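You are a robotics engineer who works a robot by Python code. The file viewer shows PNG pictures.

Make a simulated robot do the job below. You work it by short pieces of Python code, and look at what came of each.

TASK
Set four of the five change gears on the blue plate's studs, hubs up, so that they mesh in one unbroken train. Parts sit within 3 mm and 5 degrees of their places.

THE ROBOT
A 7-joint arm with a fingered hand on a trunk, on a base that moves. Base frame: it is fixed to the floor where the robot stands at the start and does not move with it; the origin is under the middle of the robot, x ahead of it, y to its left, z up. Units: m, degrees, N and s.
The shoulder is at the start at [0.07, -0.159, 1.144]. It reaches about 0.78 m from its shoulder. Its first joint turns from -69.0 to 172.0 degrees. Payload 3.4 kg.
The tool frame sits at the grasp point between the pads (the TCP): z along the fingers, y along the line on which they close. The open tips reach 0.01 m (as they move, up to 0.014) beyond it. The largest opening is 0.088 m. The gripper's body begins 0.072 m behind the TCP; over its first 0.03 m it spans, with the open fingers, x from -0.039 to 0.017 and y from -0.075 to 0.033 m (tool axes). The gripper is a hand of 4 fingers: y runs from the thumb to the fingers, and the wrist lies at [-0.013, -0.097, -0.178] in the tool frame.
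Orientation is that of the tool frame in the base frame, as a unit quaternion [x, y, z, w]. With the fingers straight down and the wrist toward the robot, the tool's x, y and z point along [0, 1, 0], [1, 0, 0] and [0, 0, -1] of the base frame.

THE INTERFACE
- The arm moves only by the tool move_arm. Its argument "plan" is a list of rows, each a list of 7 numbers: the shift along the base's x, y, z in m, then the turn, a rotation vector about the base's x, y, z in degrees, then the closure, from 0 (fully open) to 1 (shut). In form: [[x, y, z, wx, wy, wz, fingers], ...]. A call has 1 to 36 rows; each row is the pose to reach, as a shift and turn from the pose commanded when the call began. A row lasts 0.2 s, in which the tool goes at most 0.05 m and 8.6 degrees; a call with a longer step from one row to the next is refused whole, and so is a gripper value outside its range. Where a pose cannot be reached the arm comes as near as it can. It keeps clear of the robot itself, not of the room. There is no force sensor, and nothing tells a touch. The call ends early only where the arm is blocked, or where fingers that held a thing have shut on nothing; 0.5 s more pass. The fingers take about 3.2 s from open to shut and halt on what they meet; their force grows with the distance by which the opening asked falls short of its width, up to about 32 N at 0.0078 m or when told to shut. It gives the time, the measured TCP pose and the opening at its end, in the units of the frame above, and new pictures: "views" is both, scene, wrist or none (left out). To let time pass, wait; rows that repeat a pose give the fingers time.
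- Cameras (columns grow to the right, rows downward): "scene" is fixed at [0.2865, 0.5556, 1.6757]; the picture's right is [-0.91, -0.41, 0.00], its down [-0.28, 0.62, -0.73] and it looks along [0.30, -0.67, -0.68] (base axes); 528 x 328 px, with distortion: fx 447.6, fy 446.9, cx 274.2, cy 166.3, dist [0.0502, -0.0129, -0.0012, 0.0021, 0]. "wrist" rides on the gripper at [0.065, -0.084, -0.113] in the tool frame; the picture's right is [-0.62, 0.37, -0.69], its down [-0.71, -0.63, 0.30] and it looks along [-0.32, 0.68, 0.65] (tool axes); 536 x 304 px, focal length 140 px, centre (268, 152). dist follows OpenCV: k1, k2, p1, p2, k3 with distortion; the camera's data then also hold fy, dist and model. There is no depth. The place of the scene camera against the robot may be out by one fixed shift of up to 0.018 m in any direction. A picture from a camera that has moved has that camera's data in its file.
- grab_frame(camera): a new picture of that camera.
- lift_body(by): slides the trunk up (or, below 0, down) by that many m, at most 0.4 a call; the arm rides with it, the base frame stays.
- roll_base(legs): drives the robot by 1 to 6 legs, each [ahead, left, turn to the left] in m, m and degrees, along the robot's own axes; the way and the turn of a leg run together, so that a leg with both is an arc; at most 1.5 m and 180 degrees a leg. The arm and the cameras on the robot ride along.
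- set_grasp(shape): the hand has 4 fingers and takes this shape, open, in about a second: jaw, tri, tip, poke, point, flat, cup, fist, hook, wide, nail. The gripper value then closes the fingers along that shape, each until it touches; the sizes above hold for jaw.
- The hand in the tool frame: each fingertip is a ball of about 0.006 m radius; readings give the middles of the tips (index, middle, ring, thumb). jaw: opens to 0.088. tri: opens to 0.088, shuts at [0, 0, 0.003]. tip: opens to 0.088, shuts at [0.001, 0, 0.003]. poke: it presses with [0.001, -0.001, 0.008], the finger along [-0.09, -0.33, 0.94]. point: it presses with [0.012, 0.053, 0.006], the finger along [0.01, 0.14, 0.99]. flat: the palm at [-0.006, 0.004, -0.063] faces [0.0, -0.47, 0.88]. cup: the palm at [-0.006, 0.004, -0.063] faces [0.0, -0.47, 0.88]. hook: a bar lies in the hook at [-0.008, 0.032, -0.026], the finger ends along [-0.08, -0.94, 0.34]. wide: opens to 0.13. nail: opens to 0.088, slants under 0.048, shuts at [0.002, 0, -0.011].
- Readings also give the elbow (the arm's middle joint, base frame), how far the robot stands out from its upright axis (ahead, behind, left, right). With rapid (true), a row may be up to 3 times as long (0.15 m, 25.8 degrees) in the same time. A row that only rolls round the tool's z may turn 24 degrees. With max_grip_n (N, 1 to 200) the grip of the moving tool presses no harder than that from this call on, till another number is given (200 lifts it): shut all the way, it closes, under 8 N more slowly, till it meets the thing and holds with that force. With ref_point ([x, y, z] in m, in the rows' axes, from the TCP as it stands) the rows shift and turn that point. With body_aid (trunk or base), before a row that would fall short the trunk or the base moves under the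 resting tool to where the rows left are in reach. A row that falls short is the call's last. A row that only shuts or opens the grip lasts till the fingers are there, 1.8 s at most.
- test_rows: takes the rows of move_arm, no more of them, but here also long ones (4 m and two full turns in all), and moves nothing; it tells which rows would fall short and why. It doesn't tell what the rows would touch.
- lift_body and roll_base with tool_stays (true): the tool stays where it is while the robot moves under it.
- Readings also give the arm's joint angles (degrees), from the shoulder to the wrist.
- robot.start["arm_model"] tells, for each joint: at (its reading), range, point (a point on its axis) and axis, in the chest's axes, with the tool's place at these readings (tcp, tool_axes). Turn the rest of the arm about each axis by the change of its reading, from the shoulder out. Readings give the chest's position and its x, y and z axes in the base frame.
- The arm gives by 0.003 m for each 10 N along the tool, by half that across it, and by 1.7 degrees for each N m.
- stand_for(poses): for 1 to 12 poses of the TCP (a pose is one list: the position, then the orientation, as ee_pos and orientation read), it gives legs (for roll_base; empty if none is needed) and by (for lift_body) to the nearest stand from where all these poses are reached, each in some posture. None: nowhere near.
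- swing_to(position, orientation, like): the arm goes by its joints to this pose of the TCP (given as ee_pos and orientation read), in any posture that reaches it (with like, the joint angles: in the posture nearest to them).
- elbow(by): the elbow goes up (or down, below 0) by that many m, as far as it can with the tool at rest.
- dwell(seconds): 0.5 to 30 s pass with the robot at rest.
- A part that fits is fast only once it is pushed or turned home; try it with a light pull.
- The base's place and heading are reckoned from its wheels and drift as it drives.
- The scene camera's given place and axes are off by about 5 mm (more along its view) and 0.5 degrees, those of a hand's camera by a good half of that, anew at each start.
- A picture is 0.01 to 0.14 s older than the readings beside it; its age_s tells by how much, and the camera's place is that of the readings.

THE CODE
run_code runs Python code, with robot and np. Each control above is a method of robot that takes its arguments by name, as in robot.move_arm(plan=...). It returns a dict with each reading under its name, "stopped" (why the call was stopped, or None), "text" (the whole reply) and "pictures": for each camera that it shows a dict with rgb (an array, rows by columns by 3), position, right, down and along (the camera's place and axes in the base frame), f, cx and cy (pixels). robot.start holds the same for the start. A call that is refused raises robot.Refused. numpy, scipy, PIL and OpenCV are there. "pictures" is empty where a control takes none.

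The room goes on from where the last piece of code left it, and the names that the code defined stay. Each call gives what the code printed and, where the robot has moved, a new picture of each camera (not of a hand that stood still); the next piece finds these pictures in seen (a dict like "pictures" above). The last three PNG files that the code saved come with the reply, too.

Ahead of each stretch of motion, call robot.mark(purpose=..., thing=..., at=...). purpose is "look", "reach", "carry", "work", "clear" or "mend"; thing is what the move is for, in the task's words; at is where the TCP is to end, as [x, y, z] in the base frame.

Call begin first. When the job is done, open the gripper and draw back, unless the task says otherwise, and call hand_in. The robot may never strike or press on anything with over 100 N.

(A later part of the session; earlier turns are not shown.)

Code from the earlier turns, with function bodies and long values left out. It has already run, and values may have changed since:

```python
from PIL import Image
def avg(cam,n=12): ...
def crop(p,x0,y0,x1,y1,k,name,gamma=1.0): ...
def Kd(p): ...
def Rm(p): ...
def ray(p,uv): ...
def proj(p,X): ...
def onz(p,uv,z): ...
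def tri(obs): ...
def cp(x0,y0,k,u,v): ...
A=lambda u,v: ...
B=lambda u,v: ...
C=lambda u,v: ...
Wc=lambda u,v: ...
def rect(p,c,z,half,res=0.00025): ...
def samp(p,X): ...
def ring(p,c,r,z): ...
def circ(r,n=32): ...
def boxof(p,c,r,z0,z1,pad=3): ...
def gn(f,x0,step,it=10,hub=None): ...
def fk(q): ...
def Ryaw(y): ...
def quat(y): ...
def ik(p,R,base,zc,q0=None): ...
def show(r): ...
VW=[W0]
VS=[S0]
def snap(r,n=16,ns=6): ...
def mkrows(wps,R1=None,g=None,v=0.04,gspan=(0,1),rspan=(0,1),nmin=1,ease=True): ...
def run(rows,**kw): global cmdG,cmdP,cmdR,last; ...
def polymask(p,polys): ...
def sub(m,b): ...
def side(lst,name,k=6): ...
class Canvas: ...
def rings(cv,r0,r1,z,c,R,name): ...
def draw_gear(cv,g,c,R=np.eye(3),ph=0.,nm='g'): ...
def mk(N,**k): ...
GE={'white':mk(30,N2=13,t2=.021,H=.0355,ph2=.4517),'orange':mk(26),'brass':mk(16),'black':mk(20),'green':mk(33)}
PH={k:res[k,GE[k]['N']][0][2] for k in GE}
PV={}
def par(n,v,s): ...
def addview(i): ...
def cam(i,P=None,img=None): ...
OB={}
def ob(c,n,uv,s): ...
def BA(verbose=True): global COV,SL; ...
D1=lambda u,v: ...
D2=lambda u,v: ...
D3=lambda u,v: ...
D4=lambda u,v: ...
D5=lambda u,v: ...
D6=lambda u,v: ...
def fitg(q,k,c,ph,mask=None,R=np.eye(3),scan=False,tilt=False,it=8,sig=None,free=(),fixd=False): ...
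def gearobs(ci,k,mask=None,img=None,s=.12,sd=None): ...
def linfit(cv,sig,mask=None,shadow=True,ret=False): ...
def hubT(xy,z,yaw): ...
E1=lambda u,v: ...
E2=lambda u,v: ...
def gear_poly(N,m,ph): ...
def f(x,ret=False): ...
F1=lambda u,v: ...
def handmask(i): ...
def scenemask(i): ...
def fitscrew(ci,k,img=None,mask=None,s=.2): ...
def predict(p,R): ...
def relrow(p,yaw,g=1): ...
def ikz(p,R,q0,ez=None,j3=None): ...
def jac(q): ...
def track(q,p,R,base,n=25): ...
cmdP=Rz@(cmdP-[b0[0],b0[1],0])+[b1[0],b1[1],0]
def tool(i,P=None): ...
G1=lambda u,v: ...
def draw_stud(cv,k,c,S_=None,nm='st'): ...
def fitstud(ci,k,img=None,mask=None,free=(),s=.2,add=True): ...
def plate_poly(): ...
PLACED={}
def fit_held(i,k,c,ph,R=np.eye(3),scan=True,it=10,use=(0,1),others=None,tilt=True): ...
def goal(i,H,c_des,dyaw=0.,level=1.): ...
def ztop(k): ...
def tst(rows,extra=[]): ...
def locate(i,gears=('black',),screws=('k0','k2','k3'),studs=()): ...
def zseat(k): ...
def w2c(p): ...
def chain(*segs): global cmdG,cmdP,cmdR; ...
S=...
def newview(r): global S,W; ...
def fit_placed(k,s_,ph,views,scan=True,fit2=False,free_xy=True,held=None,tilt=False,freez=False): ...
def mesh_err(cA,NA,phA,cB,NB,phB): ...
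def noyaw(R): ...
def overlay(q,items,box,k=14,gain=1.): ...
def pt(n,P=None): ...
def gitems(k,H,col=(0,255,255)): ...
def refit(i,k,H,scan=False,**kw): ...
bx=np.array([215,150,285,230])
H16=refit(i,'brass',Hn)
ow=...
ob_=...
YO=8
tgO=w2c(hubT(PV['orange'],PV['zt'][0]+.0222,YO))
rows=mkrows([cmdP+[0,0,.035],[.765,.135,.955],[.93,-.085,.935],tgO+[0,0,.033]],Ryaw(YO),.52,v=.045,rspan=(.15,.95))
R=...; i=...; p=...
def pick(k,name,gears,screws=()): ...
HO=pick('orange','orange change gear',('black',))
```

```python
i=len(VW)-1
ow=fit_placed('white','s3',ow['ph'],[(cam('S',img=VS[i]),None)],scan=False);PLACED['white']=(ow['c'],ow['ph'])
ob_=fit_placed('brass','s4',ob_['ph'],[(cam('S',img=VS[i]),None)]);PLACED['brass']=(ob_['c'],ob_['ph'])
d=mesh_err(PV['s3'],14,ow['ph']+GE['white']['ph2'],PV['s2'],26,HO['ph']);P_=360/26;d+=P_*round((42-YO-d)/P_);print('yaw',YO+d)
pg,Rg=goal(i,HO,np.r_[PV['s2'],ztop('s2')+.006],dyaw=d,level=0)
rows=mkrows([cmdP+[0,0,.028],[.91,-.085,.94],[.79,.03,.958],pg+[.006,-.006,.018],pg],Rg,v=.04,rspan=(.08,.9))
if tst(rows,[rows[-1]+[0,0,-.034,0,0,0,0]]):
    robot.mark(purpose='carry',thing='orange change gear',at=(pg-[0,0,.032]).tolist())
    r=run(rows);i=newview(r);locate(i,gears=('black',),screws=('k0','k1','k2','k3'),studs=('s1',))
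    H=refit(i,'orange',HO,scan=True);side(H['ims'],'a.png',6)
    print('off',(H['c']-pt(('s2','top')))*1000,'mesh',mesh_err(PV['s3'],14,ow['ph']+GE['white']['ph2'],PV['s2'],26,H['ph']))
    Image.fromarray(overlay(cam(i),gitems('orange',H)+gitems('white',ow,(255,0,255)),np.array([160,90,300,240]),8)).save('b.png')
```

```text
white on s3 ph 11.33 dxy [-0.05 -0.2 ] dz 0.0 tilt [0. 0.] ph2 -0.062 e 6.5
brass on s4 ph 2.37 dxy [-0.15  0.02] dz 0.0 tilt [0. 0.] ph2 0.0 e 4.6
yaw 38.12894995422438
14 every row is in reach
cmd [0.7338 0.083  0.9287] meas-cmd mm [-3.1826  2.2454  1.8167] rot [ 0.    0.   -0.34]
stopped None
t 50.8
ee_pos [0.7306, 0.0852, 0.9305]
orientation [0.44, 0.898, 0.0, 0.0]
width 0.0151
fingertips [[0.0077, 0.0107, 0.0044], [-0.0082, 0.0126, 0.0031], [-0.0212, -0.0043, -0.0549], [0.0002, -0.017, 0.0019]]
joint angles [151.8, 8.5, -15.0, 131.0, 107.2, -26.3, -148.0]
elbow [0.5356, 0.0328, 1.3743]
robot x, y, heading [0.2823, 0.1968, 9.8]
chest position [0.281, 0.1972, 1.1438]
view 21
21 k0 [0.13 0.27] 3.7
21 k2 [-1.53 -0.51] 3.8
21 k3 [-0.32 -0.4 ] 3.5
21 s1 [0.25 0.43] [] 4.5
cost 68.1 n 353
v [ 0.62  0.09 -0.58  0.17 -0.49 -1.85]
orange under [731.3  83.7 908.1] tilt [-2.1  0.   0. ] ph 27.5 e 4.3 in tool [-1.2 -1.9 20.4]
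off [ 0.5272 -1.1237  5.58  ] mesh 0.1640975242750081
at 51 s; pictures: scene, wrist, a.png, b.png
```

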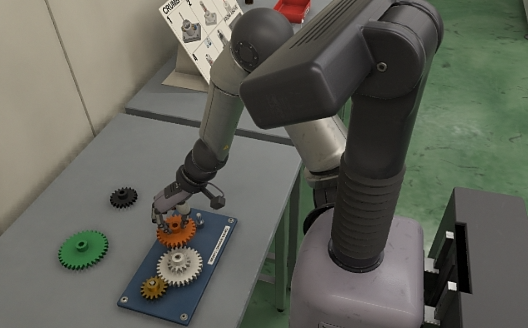

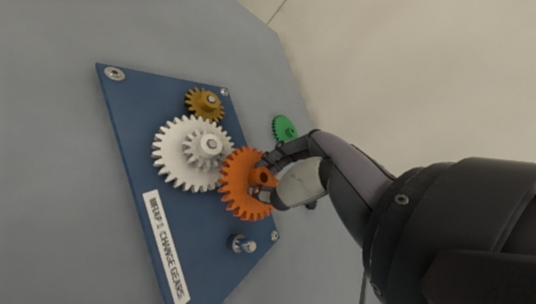

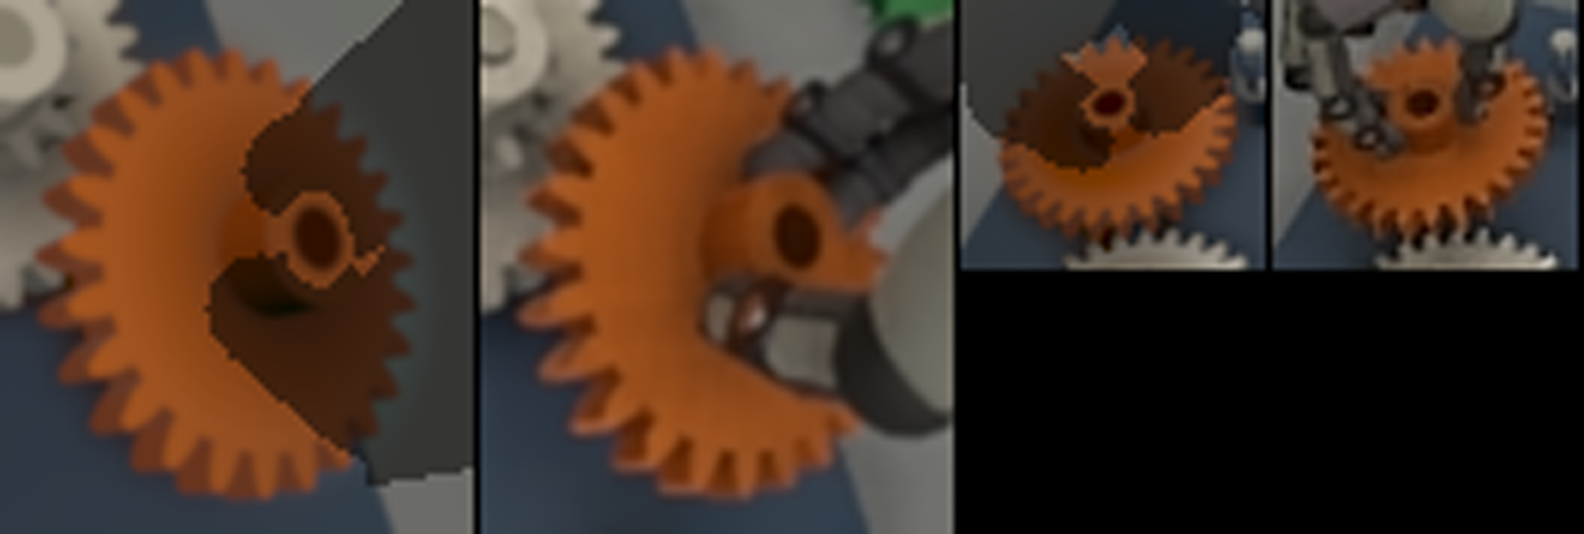

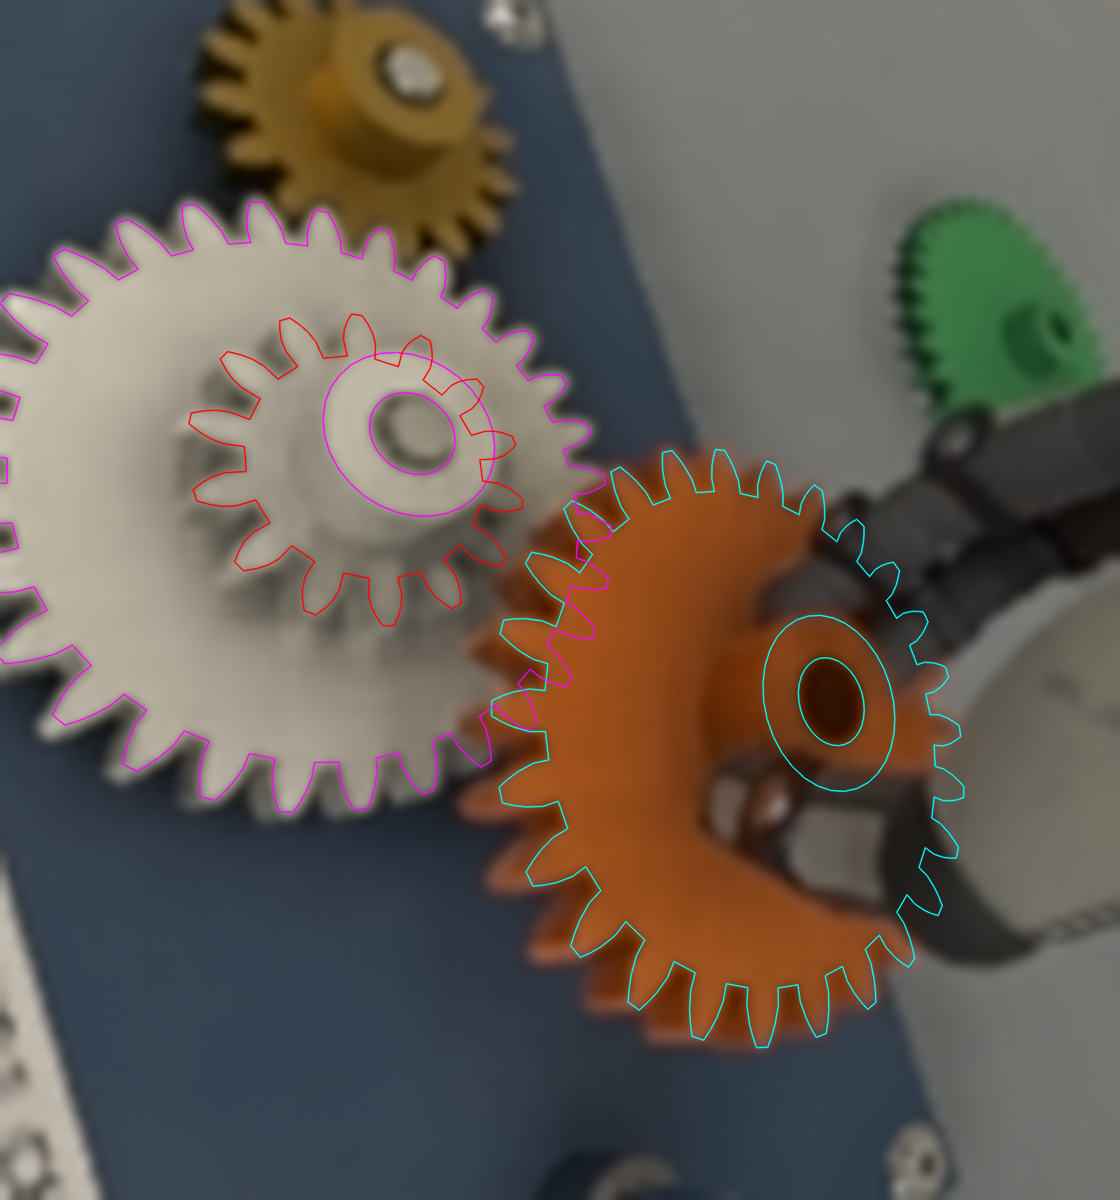

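```python
H21=H
pg,Rg=goal(21,H21,np.r_[PV['s2'],zseat('s2')+.0135],dyaw=0.15,level=1)
robot.mark(purpose='carry',thing='orange change gear',at=(pg-[0,0,.0135]).tolist())
r=run(mkrows([pg+[0,0,.015],pg],Rg,v=.005,rspan=(0,.2)));i=newview(r);locate(i,gears=(),screws=('k0','k2','k3'),studs=('s1',))
H22=refit(i,'orange',H21)
ow=fit_placed('white','s3',ow['ph'],[(cam(i),VW[i]['mask']),(cam('S',img=VS[i]),VS[i]['mask'])],scan=False,held=('orange',H22))
print('off',(H22['c']-np.r_[PV['s2'],zseat('s2')])*1000,'mesh',mesh_err(ow['c'],14,ow['ph']+GE['white']['ph2'],H22['c'],26,H22['ph']))
Image.fromarray(overlay(cam(i),gitems('orange',H22)+gitems('white',ow,(255,0,255)),np.array([160,90,300,240]),8)).save('b.png')
```

```text
cmd [0.7332 0.0833 0.9108] meas-cmd mm [-4.2371  3.1574  0.7432] rot [-0.02  0.32  0.03]
stopped None
t 52.2
ee_pos [0.729, 0.0865, 0.9115]
orientation [0.436, 0.9, 0.015, -0.01]
width 0.0151
fingertips [[0.007, 0.0112, 0.0033], [-0.0082, 0.0126, 0.0031], [-0.0213, -0.0026, -0.0549], [0.0002, -0.017, 0.0019]]
joint angles [147.7, 10.3, -15.5, 130.0, 109.6, -29.7, -151.9]
elbow [0.5524, 0.0258, 1.3588]
robot x, y, heading [0.2823, 0.1968, 9.9]
chest position [0.2815, 0.1975, 1.1438]
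view 22
22 k0 [0.16 0.1 ] 3.5
22 k2 [0.32 0.63] 4.9
22 k3 [0.12 0.18] 3.8
22 s1 [-0.28  0.07] [] 4.2
cost 68.9 n 361
v [-0.11  0.18  0.19  0.43  1.19  0.08]
orange under [730.3  84.7 891.1] tilt [-0.2 -1.1 -0. ] ph 26.1 e 4.6 in tool [-1.5 -1.8 20.2]
white on s3 ph 11.28 dxy [-0.18 -0.05] dz 0.0 tilt [0. 0.] ph2 -0.062 e 7.3
off [-0.4545 -0.1529 14.456 ] mesh 1.1677513877045187
at 52 s; pictures: scene, wrist, b.png
```

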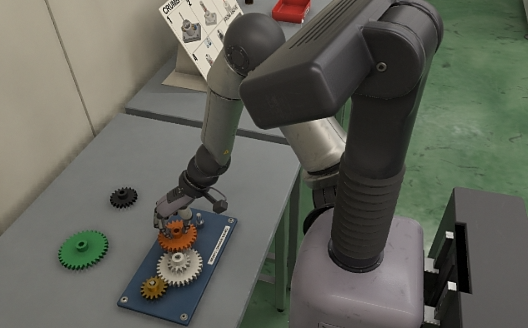

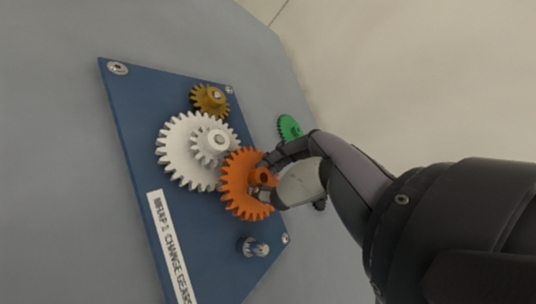

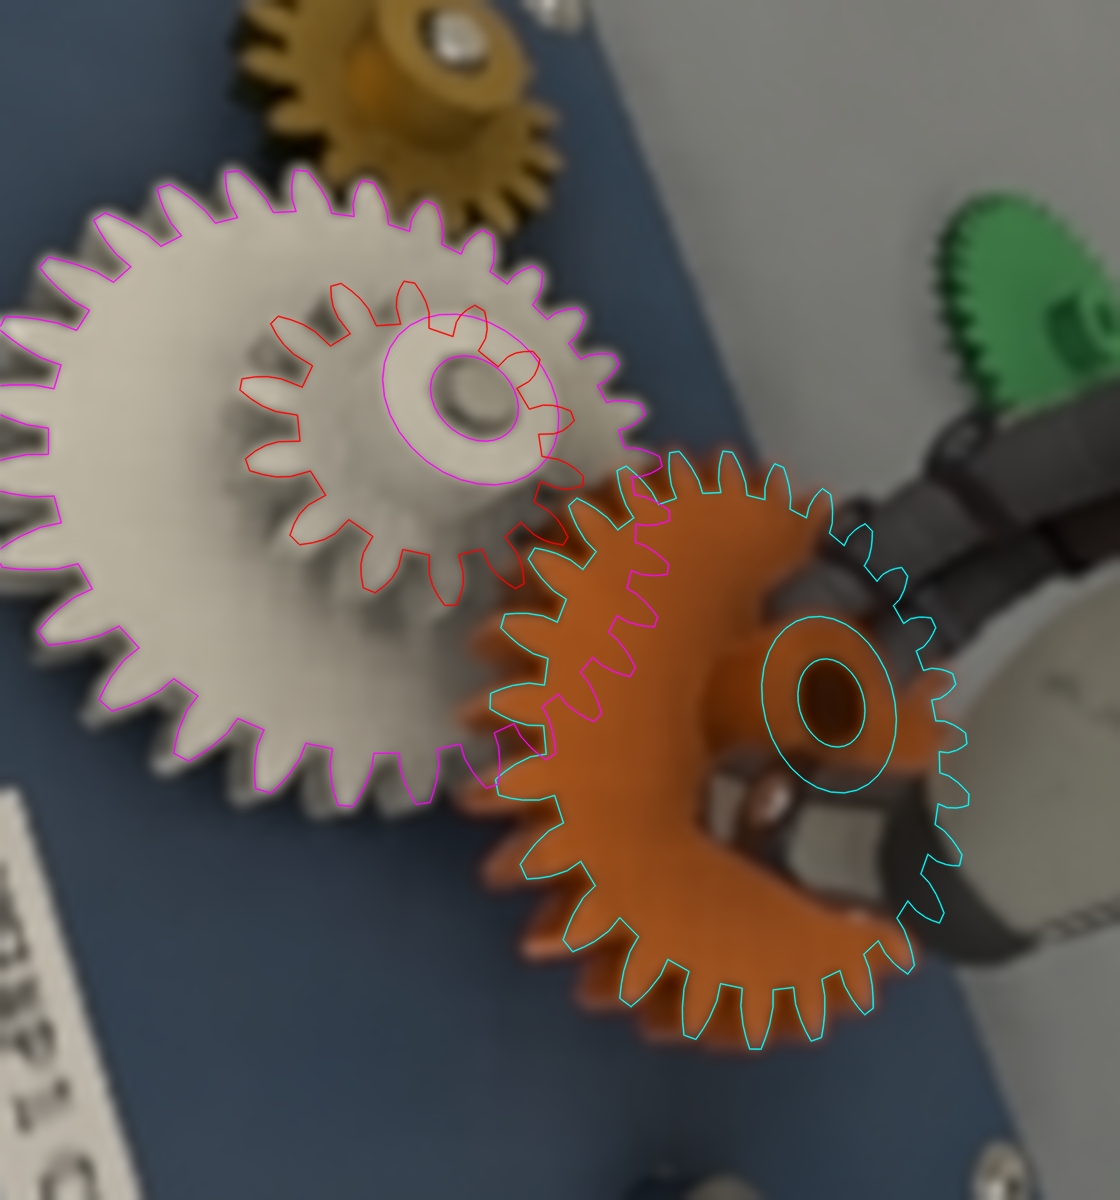

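```python
cxy=.7*PV['s2']+.3*H22['c'][:2];d=mesh_err(ow['c'],14,ow['ph']+GE['white']['ph2'],cxy,26,H22['ph']);print(d)
pg,Rg=goal(22,H22,np.r_[cxy,zseat('s2')+.0055],dyaw=d,level=.6)
robot.mark(purpose='carry',thing='orange change gear',at=(pg-[0,0,.0055]).tolist())
r=run(mkrows([pg+[0,0,.007],pg],Rg,v=.003,rspan=(0,.25)));i=newview(r);locate(i,gears=(),screws=('k0','k2','k3'),studs=('s1',))
H23=refit(i,'orange',H22)
ow=fit_placed('white','s3',ow['ph'],[(cam(i),VW[i]['mask']),(cam('S',img=VS[i]),VS[i]['mask'])],scan=False,held=('orange',H23))
print('off',(H23['c']-np.r_[PV['s2'],zseat('s2')])*1000,'mesh',mesh_err(ow['c'],14,ow['ph']+GE['white']['ph2'],H23['c'],26,H23['ph']))
bx=np.array([195,120,285,230])
Image.fromarray(np.hstack([overlay(cam(i),[],bx,9,1.2),overlay(cam(i),gitems('orange',H23)+gitems('white',ow,(255,0,255)),bx,9,1.2)])).save('a.png')
```

```text
1.6386965538813305
cmd [0.7337 0.0834 0.9018] meas-cmd mm [-3.5399  1.8659  2.9033] rot [-0.07  0.26 -0.21]
stopped None
t 53.3
ee_pos [0.7302, 0.0853, 0.9047]
orientation [0.425, 0.905, 0.013, -0.015]
width 0.0151
fingertips [[0.007, 0.0112, 0.0033], [-0.0082, 0.0126, 0.0031], [-0.0213, -0.0026, -0.0549], [0.0002, -0.017, 0.0019]]
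joint angles [145.8, 10.9, -15.3, 128.7, 108.2, -29.9, -152.1]
elbow [0.5597, 0.0231, 1.3531]
robot x, y, heading [0.2823, 0.1968, 9.8]
chest position [0.2816, 0.1964, 1.1444]
view 23
23 k0 [-0.12 -0.11] 4.8
23 k2 [0.26 0.43] 4.7
23 k3 [-0.   -0.31] 4.6
23 s1 [-0.43 -0.41] [] 4.7
cost 70.9 n 369
v [-0.08 -0.14  0.3  -0.31  1.49 -0.02]
orange under [730.6  84.3 882.3] tilt [-0.2 -0.1  0. ] ph 27.7 e 4.8 in tool [-1.6 -1.9 20.1]
white on s3 ph 11.4 dxy [ 0.05 -0.35] dz 0.0 tilt [0. 0.] ph2 -0.062 e 6.7
off [-0.1247 -0.501   5.7234] mesh -0.3823686821437663
at 53 s; pictures: scene, wrist, a.png
```

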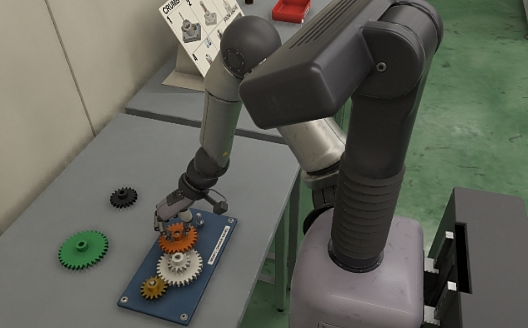

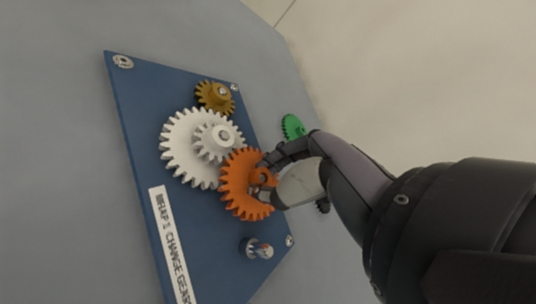

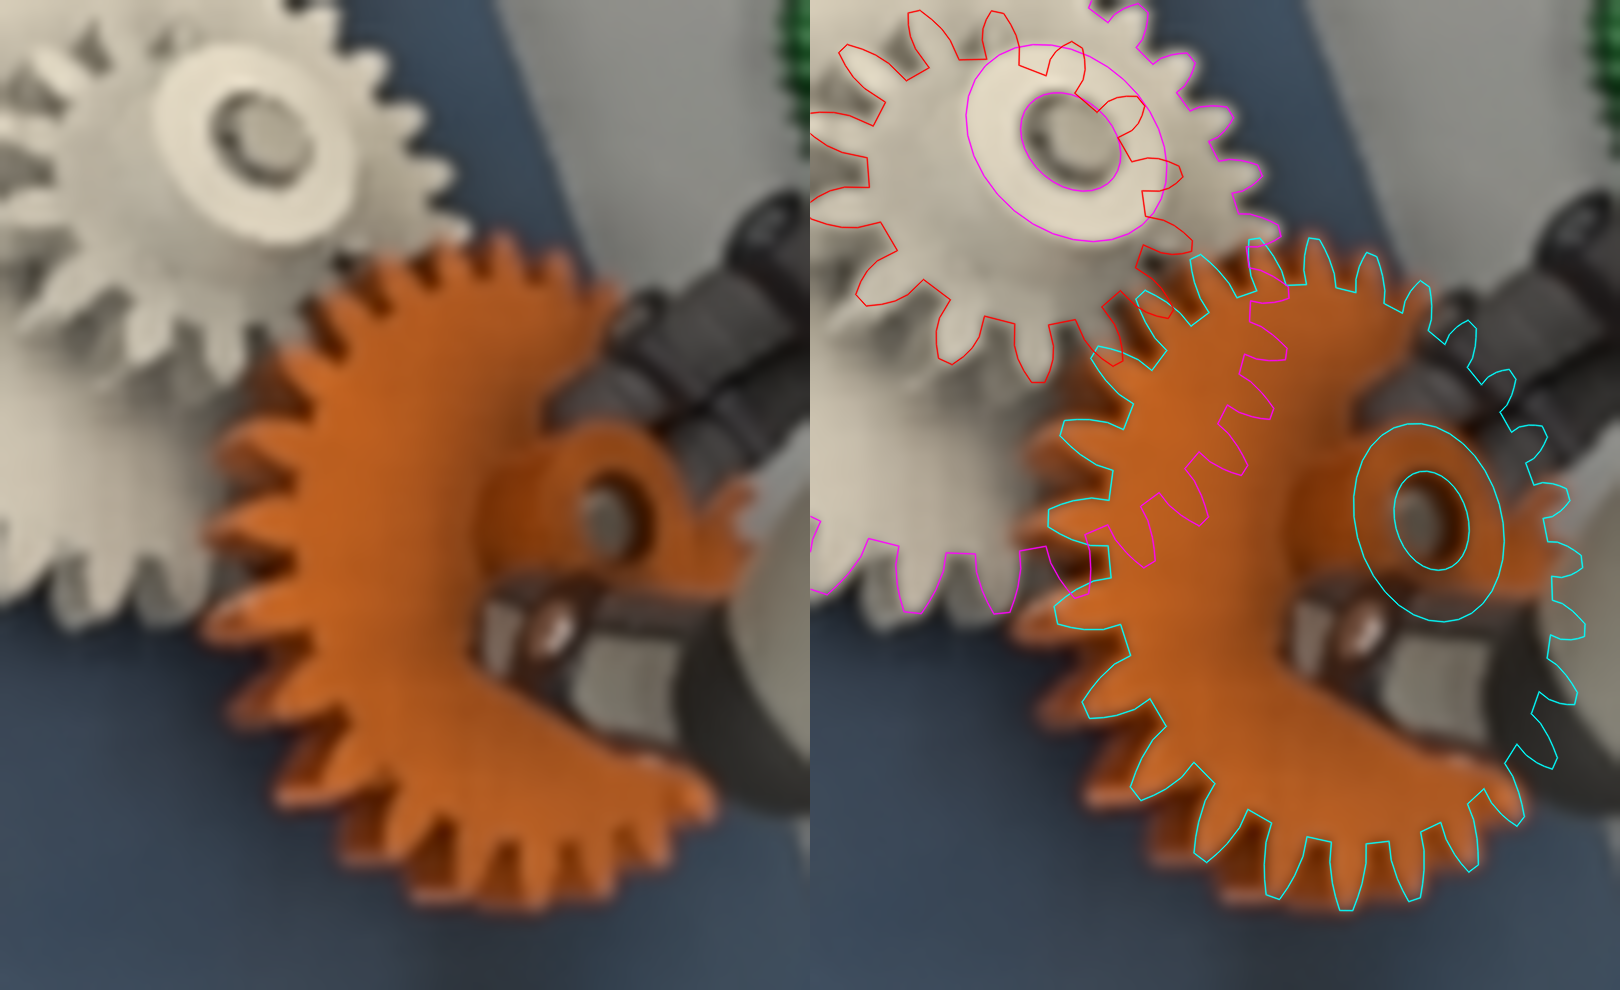

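```python
robot.mark(purpose='carry',thing='orange change gear',at=(cmdP-[0,0,.006]).tolist())
r=run([[0,.0001,-.003,0,0,0,1],[0,.0002,-.006,0,0,0,1]]);i=newview(r);locate(i,gears=(),screws=('k0','k2','k3'),studs=('s1',))
oo=fit_placed('orange','s2',H23['ph'],[(cam(i),VW[i]['mask']),(cam('S',img=VS[i]),scenemask(i))],scan=False,free_xy=False,freez=True)
assert abs(oo['c'][2]-zseat('s2'))<.0015
PLACED['orange']=(oo['c'],oo['ph'])
robot.mark(purpose='clear',thing='orange change gear',at=(cmdP+[0,0,.035]).tolist())
r=run([[0,0,0,0,0,0,.58]])
YK=20
tgK=w2c(hubT(PV['black'],PV['zt'][0]+.0218,YK))
rows=mkrows([cmdP+[0,0,.028],[.79,.063,.945],[.91,.022,.93],tgK+[0,0,.033]],Ryaw(YK),.52,v=.042,rspan=(.15,.95))
if tst(rows,[rows[-1]+[0,0,-.035,0,0,0,0]]):
    robot.mark(purpose='reach',thing='black change gear',at=tgK.tolist())
    r=run(rows);i=newview(r);locate(i,gears=('black','green'),screws=('k0','k3'))
    p,R=tool(i);print('hub top in tool',R.T@(pt(('black','bore'))-p)*1000)
    crop(S,110,195,245,328,8,'a.png')
```

```text
cmd [0.7337 0.0836 0.8958] meas-cmd mm [-2.4399  2.5659  2.5033] rot [-0.02  0.11 -0.21]
stopped None
t 54.3
ee_pos [0.7313, 0.0862, 0.8983]
orientation [0.425, 0.905, 0.014, -0.014]
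width 0.0151
fingertips [[0.007, 0.0112, 0.0033], [-0.0082, 0.0126, 0.0031], [-0.0213, -0.0026, -0.0549], [0.0002, -0.017, 0.0019]]
joint angles [144.4, 10.9, -15.2, 128.2, 109.7, -30.6, -153.5]
elbow [0.5639, 0.0246, 1.3499]
robot x, y, heading [0.2823, 0.1967, 9.8]
chest position [0.2819, 0.1978, 1.1435]
view 24
24 k0 [-0.4  -0.18] 4.5
24 k2 [-0.28  0.12] 4.8
24 k3 [ 0.08 -0.09] 3.5
24 s1 [-0.42 -0.42] [] 4.4
cost 72.3 n 377
v [ 0.07 -0.16  0.34 -0.81  0.36 -0.37]
orange on s2 ph 28.14 dxy [0. 0.] dz -0.21 tilt [0. 0.] ph2 0.0 e 4.9
cmd [0.7337 0.0836 0.8958] meas-cmd mm [-5.0399  1.3659  1.6033] rot [-0.18  0.31 -0.21]
stopped None
t 56.0
ee_pos [0.7287, 0.085, 0.8974]
orientation [0.425, 0.905, 0.012, -0.015]
width 0.0317
fingertips [[0.0073, 0.0199, 0.0029], [-0.0087, 0.0204, 0.0008], [-0.0208, -0.0057, -0.049], [0.0014, -0.0152, 0.0012]]
joint angles [144.4, 10.8, -15.3, 128.5, 109.7, -30.6, -153.7]
elbow [0.568, 0.0264, 1.3467]
robot x, y, heading [0.2823, 0.1968, 9.8]
chest position [0.2817, 0.1976, 1.1434]
9 every row is in reach
cmd [0.9466 0.0076 0.9032] meas-cmd mm [-3.6642  1.7072  0.4642] rot [-0.03  0.16 -0.05]
stopped None
t 58.5
ee_pos [0.9429, 0.0093, 0.9037]
orientation [0.574, 0.819, -0.001, -0.001]
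width 0.0422
fingertips [[0.0071, 0.0269, 0.0033], [-0.0079, 0.0269, 0.0035], [-0.0209, -0.0061, -0.0472], [-0.0004, -0.0286, 0.0026]]
joint angles [119.4, 7.6, -23.2, 73.9, 74.8, -31.1, -85.3]
elbow [0.6365, 0.05, 1.2565]
robot x, y, heading [0.2823, 0.1968, 9.8]
chest position [0.2824, 0.1978, 1.1436]
view 25
25 black e 3.2 dc [ 1.2 -0.5 -1.5] ph 0.098 dist ratio 0.99
25 green e 4.2 dc [-0.2 -0.7  0.7] ph -0.075 dist ratio 1.0044
cost 74.2 n 387
v [-0.1   0.17 -0.06 -0.68 -0.04  0.02]
hub top in tool [-0.2124  0.8367 30.7889]
at 59 s; pictures: scene, wrist, a.png
```

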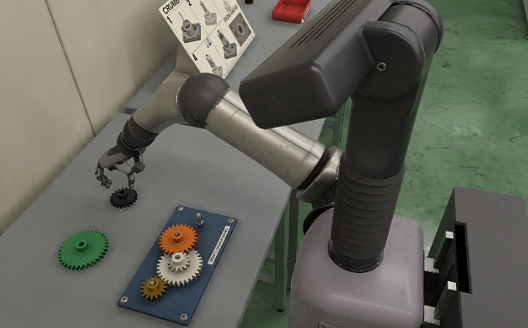

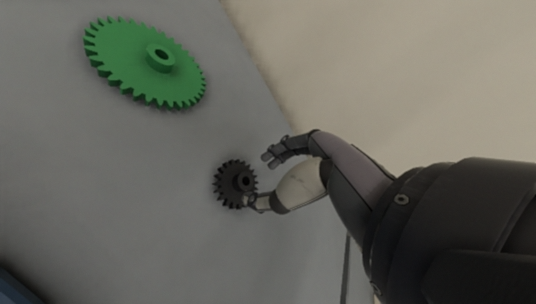

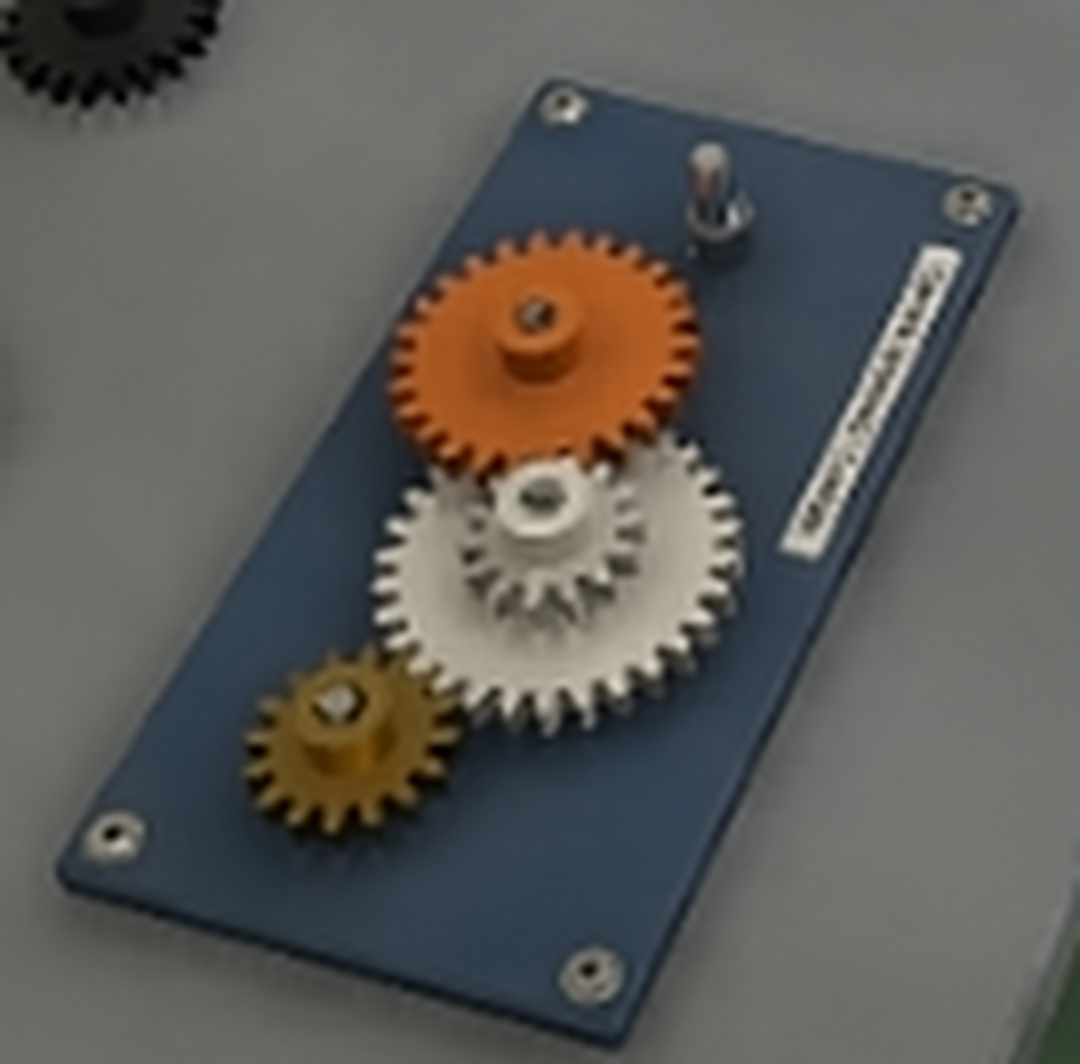

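```python
oo=fit_placed('orange','s2',oo['ph'],[(cam('S',img=VS[25]),None)],free_xy=False,freez=True,tilt=True);PLACED['orange']=(np.r_[PV['s2'],zseat('s2')],oo['ph'])
HK=pick('black','black change gear',('green',))
```

```text
orange on s2 ph 27.82 dxy [0. 0.] dz 0.1 tilt [0.  1.2] ph2 0.0 e 7.0
cmd [0.9469 0.0077 0.8698] meas-cmd mm [-3.5861  2.3039 -0.6468] rot [ 0.04  0.25 -0.05]
stopped None
t 59.8
ee_pos [0.9433, 0.01, 0.8692]
orientation [0.574, 0.819, -0.001, -0.002]
width 0.0379
fingertips [[0.0071, 0.0245, 0.0031], [-0.007, 0.0251, 0.0031], [-0.0209, -0.0061, -0.0472], [0.0004, -0.0249, 0.0037]]
joint angles [114.9, 9.2, -20.9, 71.9, 78.4, -28.9, -89.8]
elbow [0.6419, 0.0473, 1.2365]
robot x, y, heading [0.2823, 0.1968, 9.8]
chest position [0.2813, 0.1973, 1.1433]
view 26
hub top in tool [-0.5615  0.8657 -3.1866] 2.465605335967805 0.09427366638629561 0.09355918813875938
bore colour [4.8125 4.5    4.25  ]
cmd [0.9469 0.0077 0.8698] meas-cmd mm [-3.2861  2.3039 -0.6468] rot [ 0.04  0.25 -0.05]
stopped None
t 61.6
ee_pos [0.9436, 0.01, 0.8692]
orientation [0.574, 0.819, -0.001, -0.002]
width 0.0171
fingertips [[0.0085, 0.0146, 0.003], [-0.0065, 0.0149, 0.0024], [-0.0207, -0.0063, -0.0507], [0.0001, -0.0158, 0.0025]]
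joint angles [114.8, 9.2, -20.9, 71.8, 78.4, -29.0, -89.7]
elbow [0.6419, 0.0473, 1.2365]
robot x, y, heading [0.2823, 0.1968, 9.8]
chest position [0.2811, 0.1971, 1.1433]
view 27
27 green e 5.1 dc [-0.2 -1.   1.2] ph -0.073 dist ratio 1.0075
cost 76.2 n 392
v [-0.08  0.43 -0.51 -0.9  -0.1   0.06]
black under [946.5  10.5 848.2] tilt [0. 0. 0.] ph 7.1 e 2.2 in tool [-0.9  1.8 21.5]
at 62 s; pictures: scene, wrist, a.png, b.png
```

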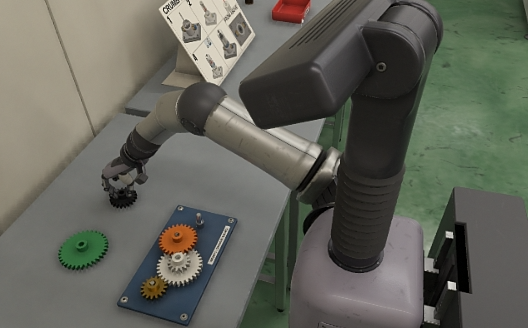

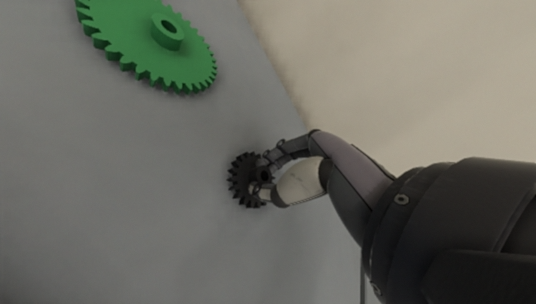

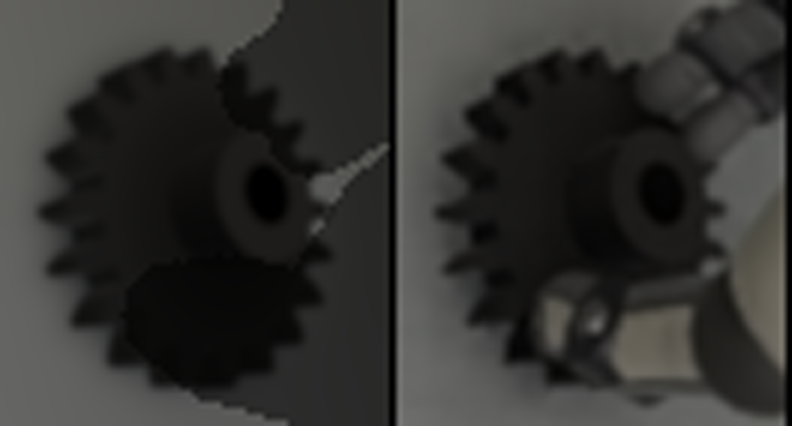

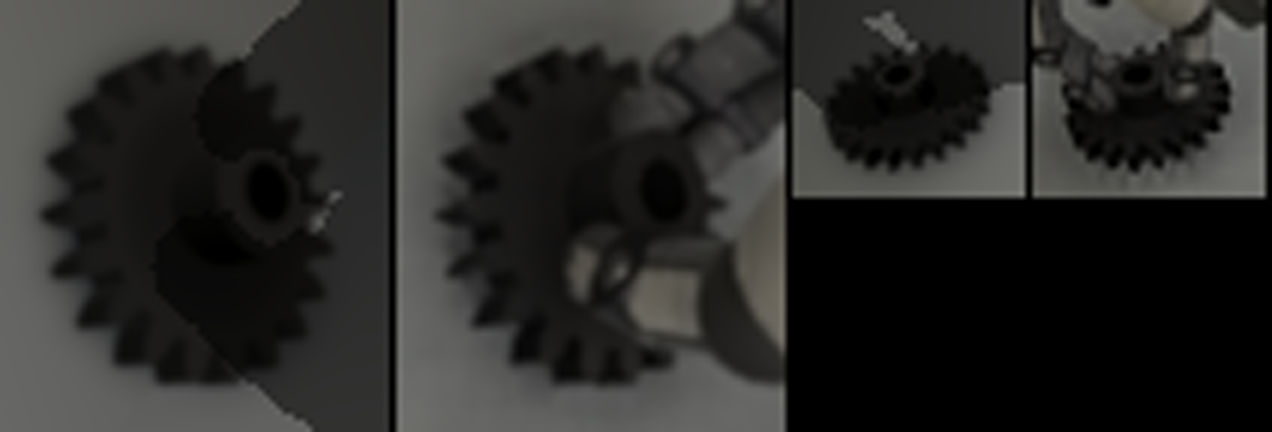

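```python
i=len(VW)-1
d=mesh_err(PV['s2'],26,oo['ph'],PV['s1'],20,HK['ph']);P_=18;d+=P_*round((34-YK-d)/P_);print('yaw',YK+d)
p,R=tool(i);HK['ct']=np.array([-.0004,.0009,.0209]);HK['c']=p+R@HK['ct']
pg,Rg=goal(i,HK,np.r_[PV['s1'],ztop('s1')+.006],dyaw=d,level=0)
rows=mkrows([cmdP+[0,0,.028],[.89,.009,.94],[.78,.012,.957],pg+[.008,0,.018],pg],Rg,v=.038,rspan=(.08,.9))
if tst(rows,[rows[-1]+[0,0,-.034,0,0,0,0]]):
    robot.mark(purpose='carry',thing='black change gear',at=(pg-[0,0,.032]).tolist())
    r=run(rows);i=newview(r);locate(i,gears=('green',),screws=('k1','k2','k3'))
    H=refit(i,'black',HK,scan=True);side([np.clip(a*1.6,0,255) for a in H['ims']],'a.png',6)
    Hs=fit_held(i,'black',H['c'],H['ph'],H['R'],scan=False,use=(1,),tilt=False,it=4)
    oo=fit_placed('orange','s2',oo['ph'],[(cam(i),VW[i]['mask']),(cam('S',img=VS[i]),VS[i]['mask'])],scan=False,held=('black',H))
    print('off',(H['c']-pt(('s1','top')))*1000,'mesh',mesh_err(oo['c'],26,oo['ph'],PV['s1'],20,H['ph']))
    Image.fromarray(overlay(cam(i),gitems('black',H)+gitems('orange',oo,(255,0,255)),np.array([170,100,300,230]),8,1.6)).save('b.png')
    Image.fromarray(overlay(cam('S',img=VS[i]),gitems('black',H)+gitems('orange',oo,(255,0,255)),np.array([155,180,230,260]),13,1.6)).save('c.png')
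```

```text
yaw 42.09917990220704
11 every row is in reach
cmd [0.7193 0.0135 0.9296] meas-cmd mm [-4.417   1.4978  1.6766] rot [-0.06  0.15  0.1 ]
stopped None
t 64.5
ee_pos [0.7149, 0.015, 0.9313]
orientation [0.405, 0.914, -0.001, -0.001]
width 0.017
fingertips [[0.007, 0.0132, 0.0029], [-0.0074, 0.0134, 0.0025], [-0.0205, -0.0029, -0.0554], [0.0001, -0.0158, 0.0025]]
joint angles [156.7, 20.1, -26.7, 129.0, 81.2, -27.4, -141.6]
elbow [0.5202, -0.0304, 1.3738]
robot x, y, heading [0.2823, 0.1968, 9.8]
chest position [0.2806, 0.1974, 1.1427]
view 28
28 green e 1.8 dc [ 5.5  1.6 -1.1] ph -0.079 dist ratio 0.9866
28 k1 [ 1.54 -1.28] 3.5
28 k2 [2.26 0.46] 3.1
28 k3 [0.08 0.95] 3.5
cost 91.2 n 403
  res 28 ('k3', 'wash') [ 0.83 -0.65] 0.2
v [-1.32 -0.42 -0.2   0.39  1.52  2.37]
black under [715.8  15.8 909.6] tilt [-0.6  1.2 -0. ] ph 29.7 e 2.2 in tool [-0.1  0.5 20.2]
black under [715.   16.8 910.9] tilt [-0.6  1.2 -0. ] ph 29.8 e 2.9 in tool [ 1.3  0.5 18.9]
orange on s2 ph 28.16 dxy [0.6  0.05] dz 0.0 tilt [0. 0.] ph2 0.0 e 5.1
off [-1.861  -0.8925  6.9306] mesh -1.9855210919270405
at 64 s; pictures: scene, wrist, a.png, b.png, c.png
```

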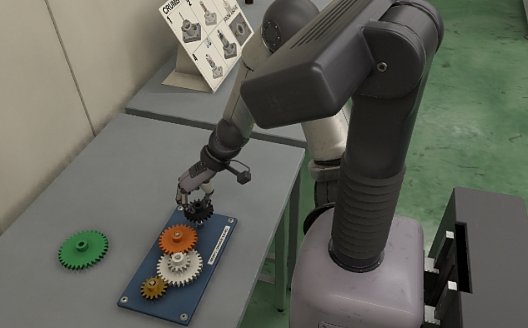

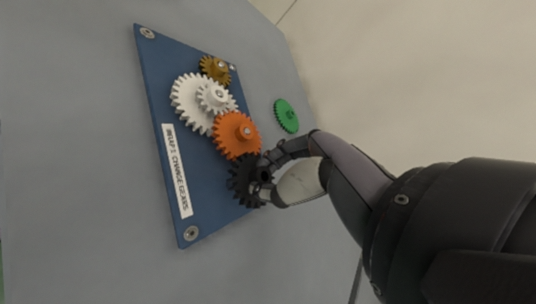

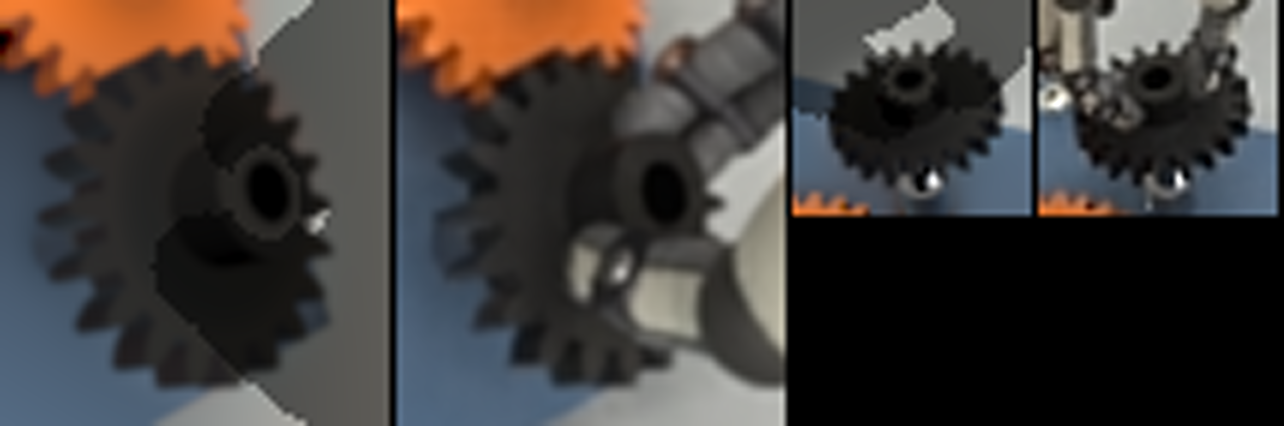

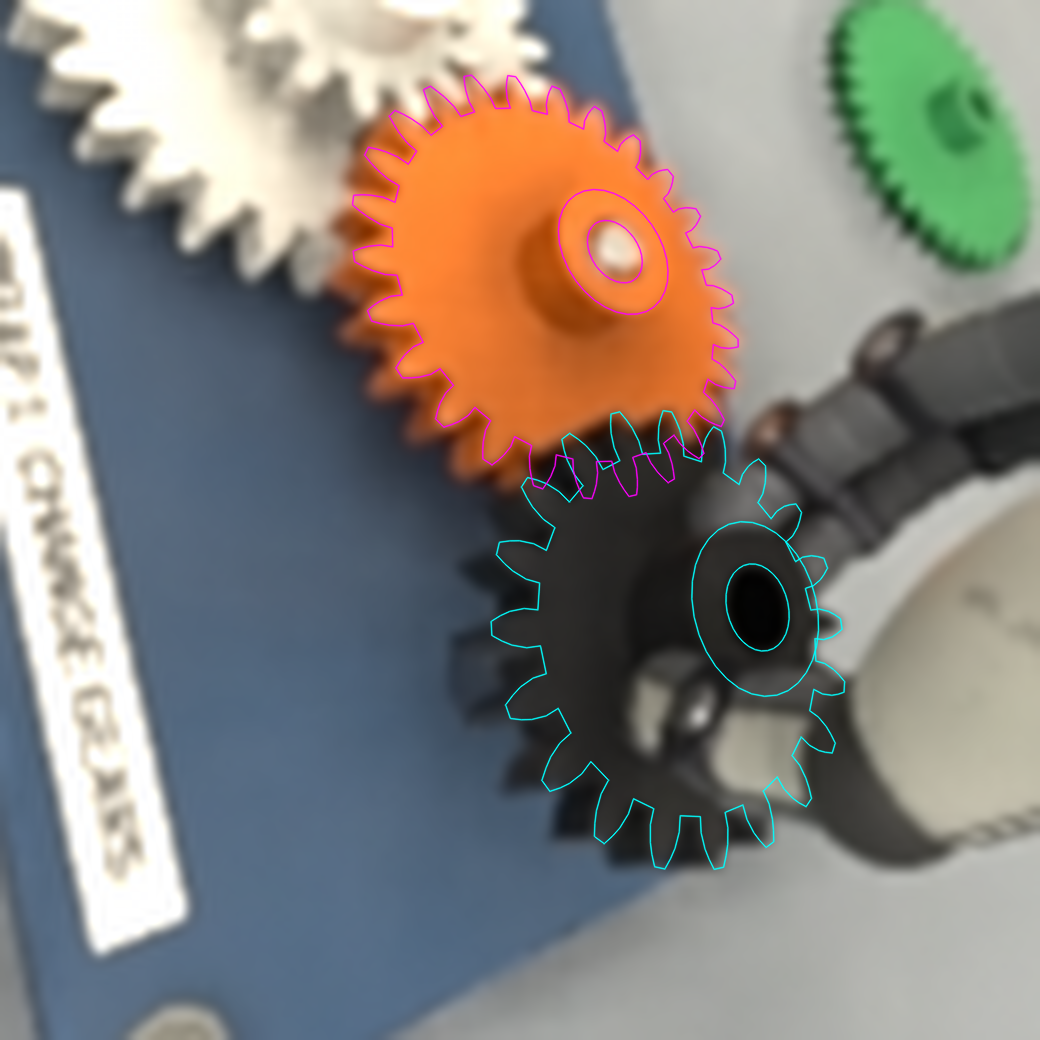

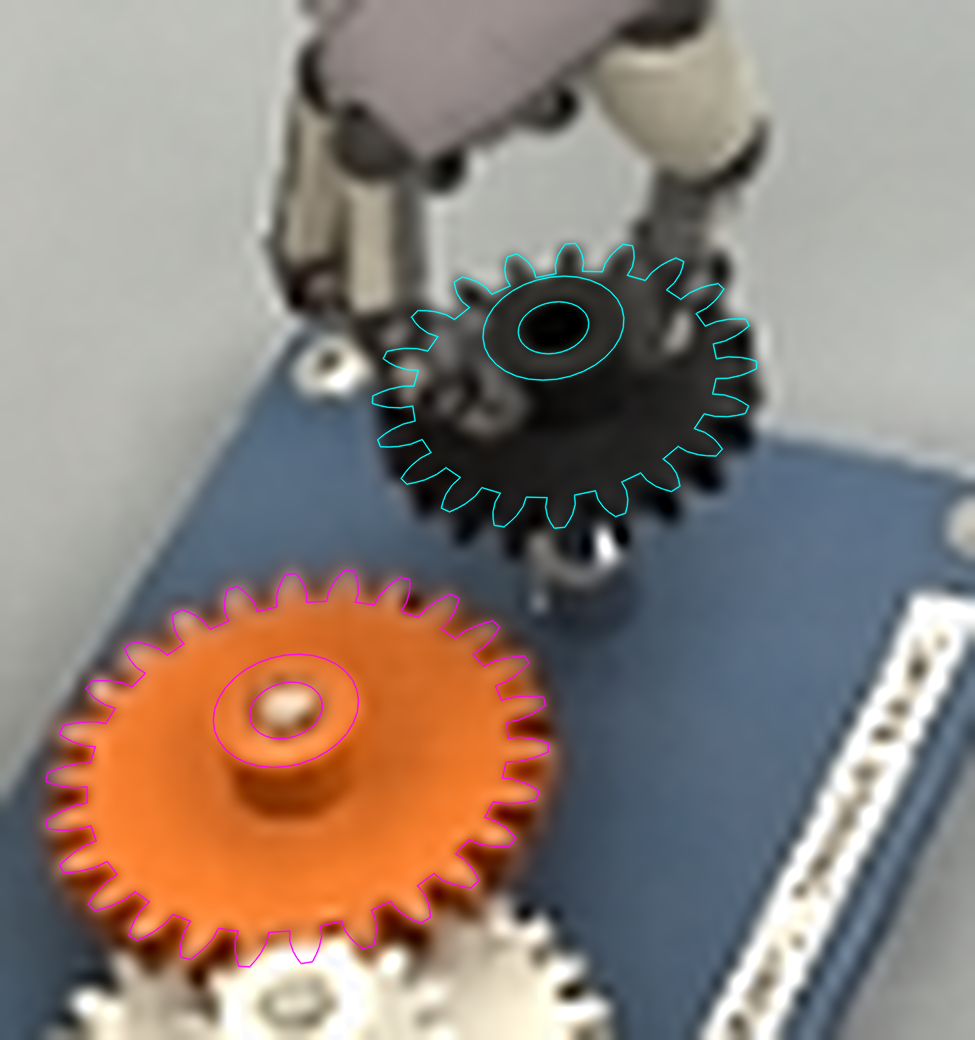

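```python
i=28;OB.pop((28,('k3','wash')));BA(False)
for k in ('k1','k2'): fitscrew(i,k)
o=fit_placed('white','s3',ow['ph'],[(cam(i),VW[i]['mask'])],scan=False);ob(i,('s3','gear'),proj(cam(i),o['c']+[0,0,.01]),.3)
ob(i,('s2','top'),cp(170,100,8,619,247),.3);BA(False);print(PV['v28']*1000)
H28=refit(i,'black',H)
oo=fit_placed('orange','s2',oo['ph'],[(cam(i),VW[i]['mask']),(cam('S',img=VS[i]),VS[i]['mask'])],scan=False,held=('black',H28));PLACED['orange']=(oo['c'],oo['ph'])
off=(H28['c']-pt(('s1','top')))*1000;d=mesh_err(oo['c'],26,oo['ph'],PV['s1'],20,H28['ph']);print('off',off,'mesh',d)
assert np.abs(off[:2]-[-1.86,-.89]).max()<.8
pg,Rg=goal(i,H28,np.r_[PV['s1'],zseat('s1')+.0135],dyaw=d,level=.7)
robot.mark(purpose='carry',thing='black change gear',at=(pg-[0,0,.0135]).tolist())
r=run(mkrows([pg+[0,0,.0155],pg],Rg,v=.005,rspan=(0,.25)));i=newview(r);locate(i,gears=('green',),screws=('k1','k2'))
H29=refit(i,'black',H28)
oo=fit_placed('orange','s2',oo['ph'],[(cam(i),VW[i]['mask']),(cam('S',img=VS[i]),VS[i]['mask'])],scan=False,held=('black',H29))
print('off',(H29['c']-np.r_[PV['s1'],zseat('s1')])*1000,'mesh',mesh_err(oo['c'],26,oo['ph'],H29['c'],20,H29['ph']))
Image.fromarray(overlay(cam(i),gitems('black',H29)+gitems('orange',oo,(255,0,255)),np.array([170,100,300,230]),8,1.6)).save('b.png')
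```

```text
cost 81.0 n 401
28 k1 [-0.   -0.02] 3.6
28 k2 [0.09 0.08] 3.3
white on s3 ph 11.41 dxy [ 0.08 -0.16] dz 0.0 tilt [0. 0.] ph2 -0.062 e 7.8
cost 81.1 n 405
[-1.3601 -0.3033 -0.2249 -0.797   1.7741  2.4573]
black under [715.8  15.9 909.5] tilt [-0.6  1.2  0. ] ph 29.7 e 2.2 in tool [-0.1  0.5 20.2]
orange on s2 ph 28.19 dxy [0.56 0.07] dz 0.0 tilt [0. 0.] ph2 0.0 e 5.1
off [-1.8808 -0.807   6.8821] mesh -1.9374845540179264
cmd [0.7209 0.0142 0.9104] meas-cmd mm [-4.6853  2.027   0.8197] rot [ 0.01  0.16 -0.06]
stopped None
t 66.2
ee_pos [0.7162, 0.0162, 0.9112]
orientation [0.422, 0.907, 0.006, 0.004]
width 0.0171
fingertips [[0.0079, 0.0122, 0.003], [-0.0074, 0.0134, 0.0025], [-0.0205, -0.0029, -0.0554], [0.0001, -0.0158, 0.0025]]
joint angles [154.8, 25.9, -24.7, 129.0, 90.5, -23.5, -152.6]
elbow [0.5255, -0.0571, 1.3559]
robot x, y, heading [0.2823, 0.1968, 9.8]
chest position [0.2806, 0.1973, 1.1427]
view 29
29 green e 2.3 dc [ 3.   1.1 -1.2] ph -0.077 dist ratio 0.9914
29 k1 [ 0.94 -0.98] 4.1
29 k2 [1.36 0.82] 5.1
cost 82.8 n 414
v [-0.91 -0.3   0.22  0.51  0.46  0.76]
black under [718.2  16.8 890.7] tilt [ 0.2 -0.1  0. ] ph 27.5 e 1.9 in tool [-0.1  0.6 20.2]
orange on s2 ph 28.23 dxy [0.56 0.08] dz 0.0 tilt [0. 0.] ph2 0.0 e 5.6
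off [ 0.6132  0.086  13.8603] mesh 1.4108220933523914
at 66 s; pictures: scene, wrist, b.png
```

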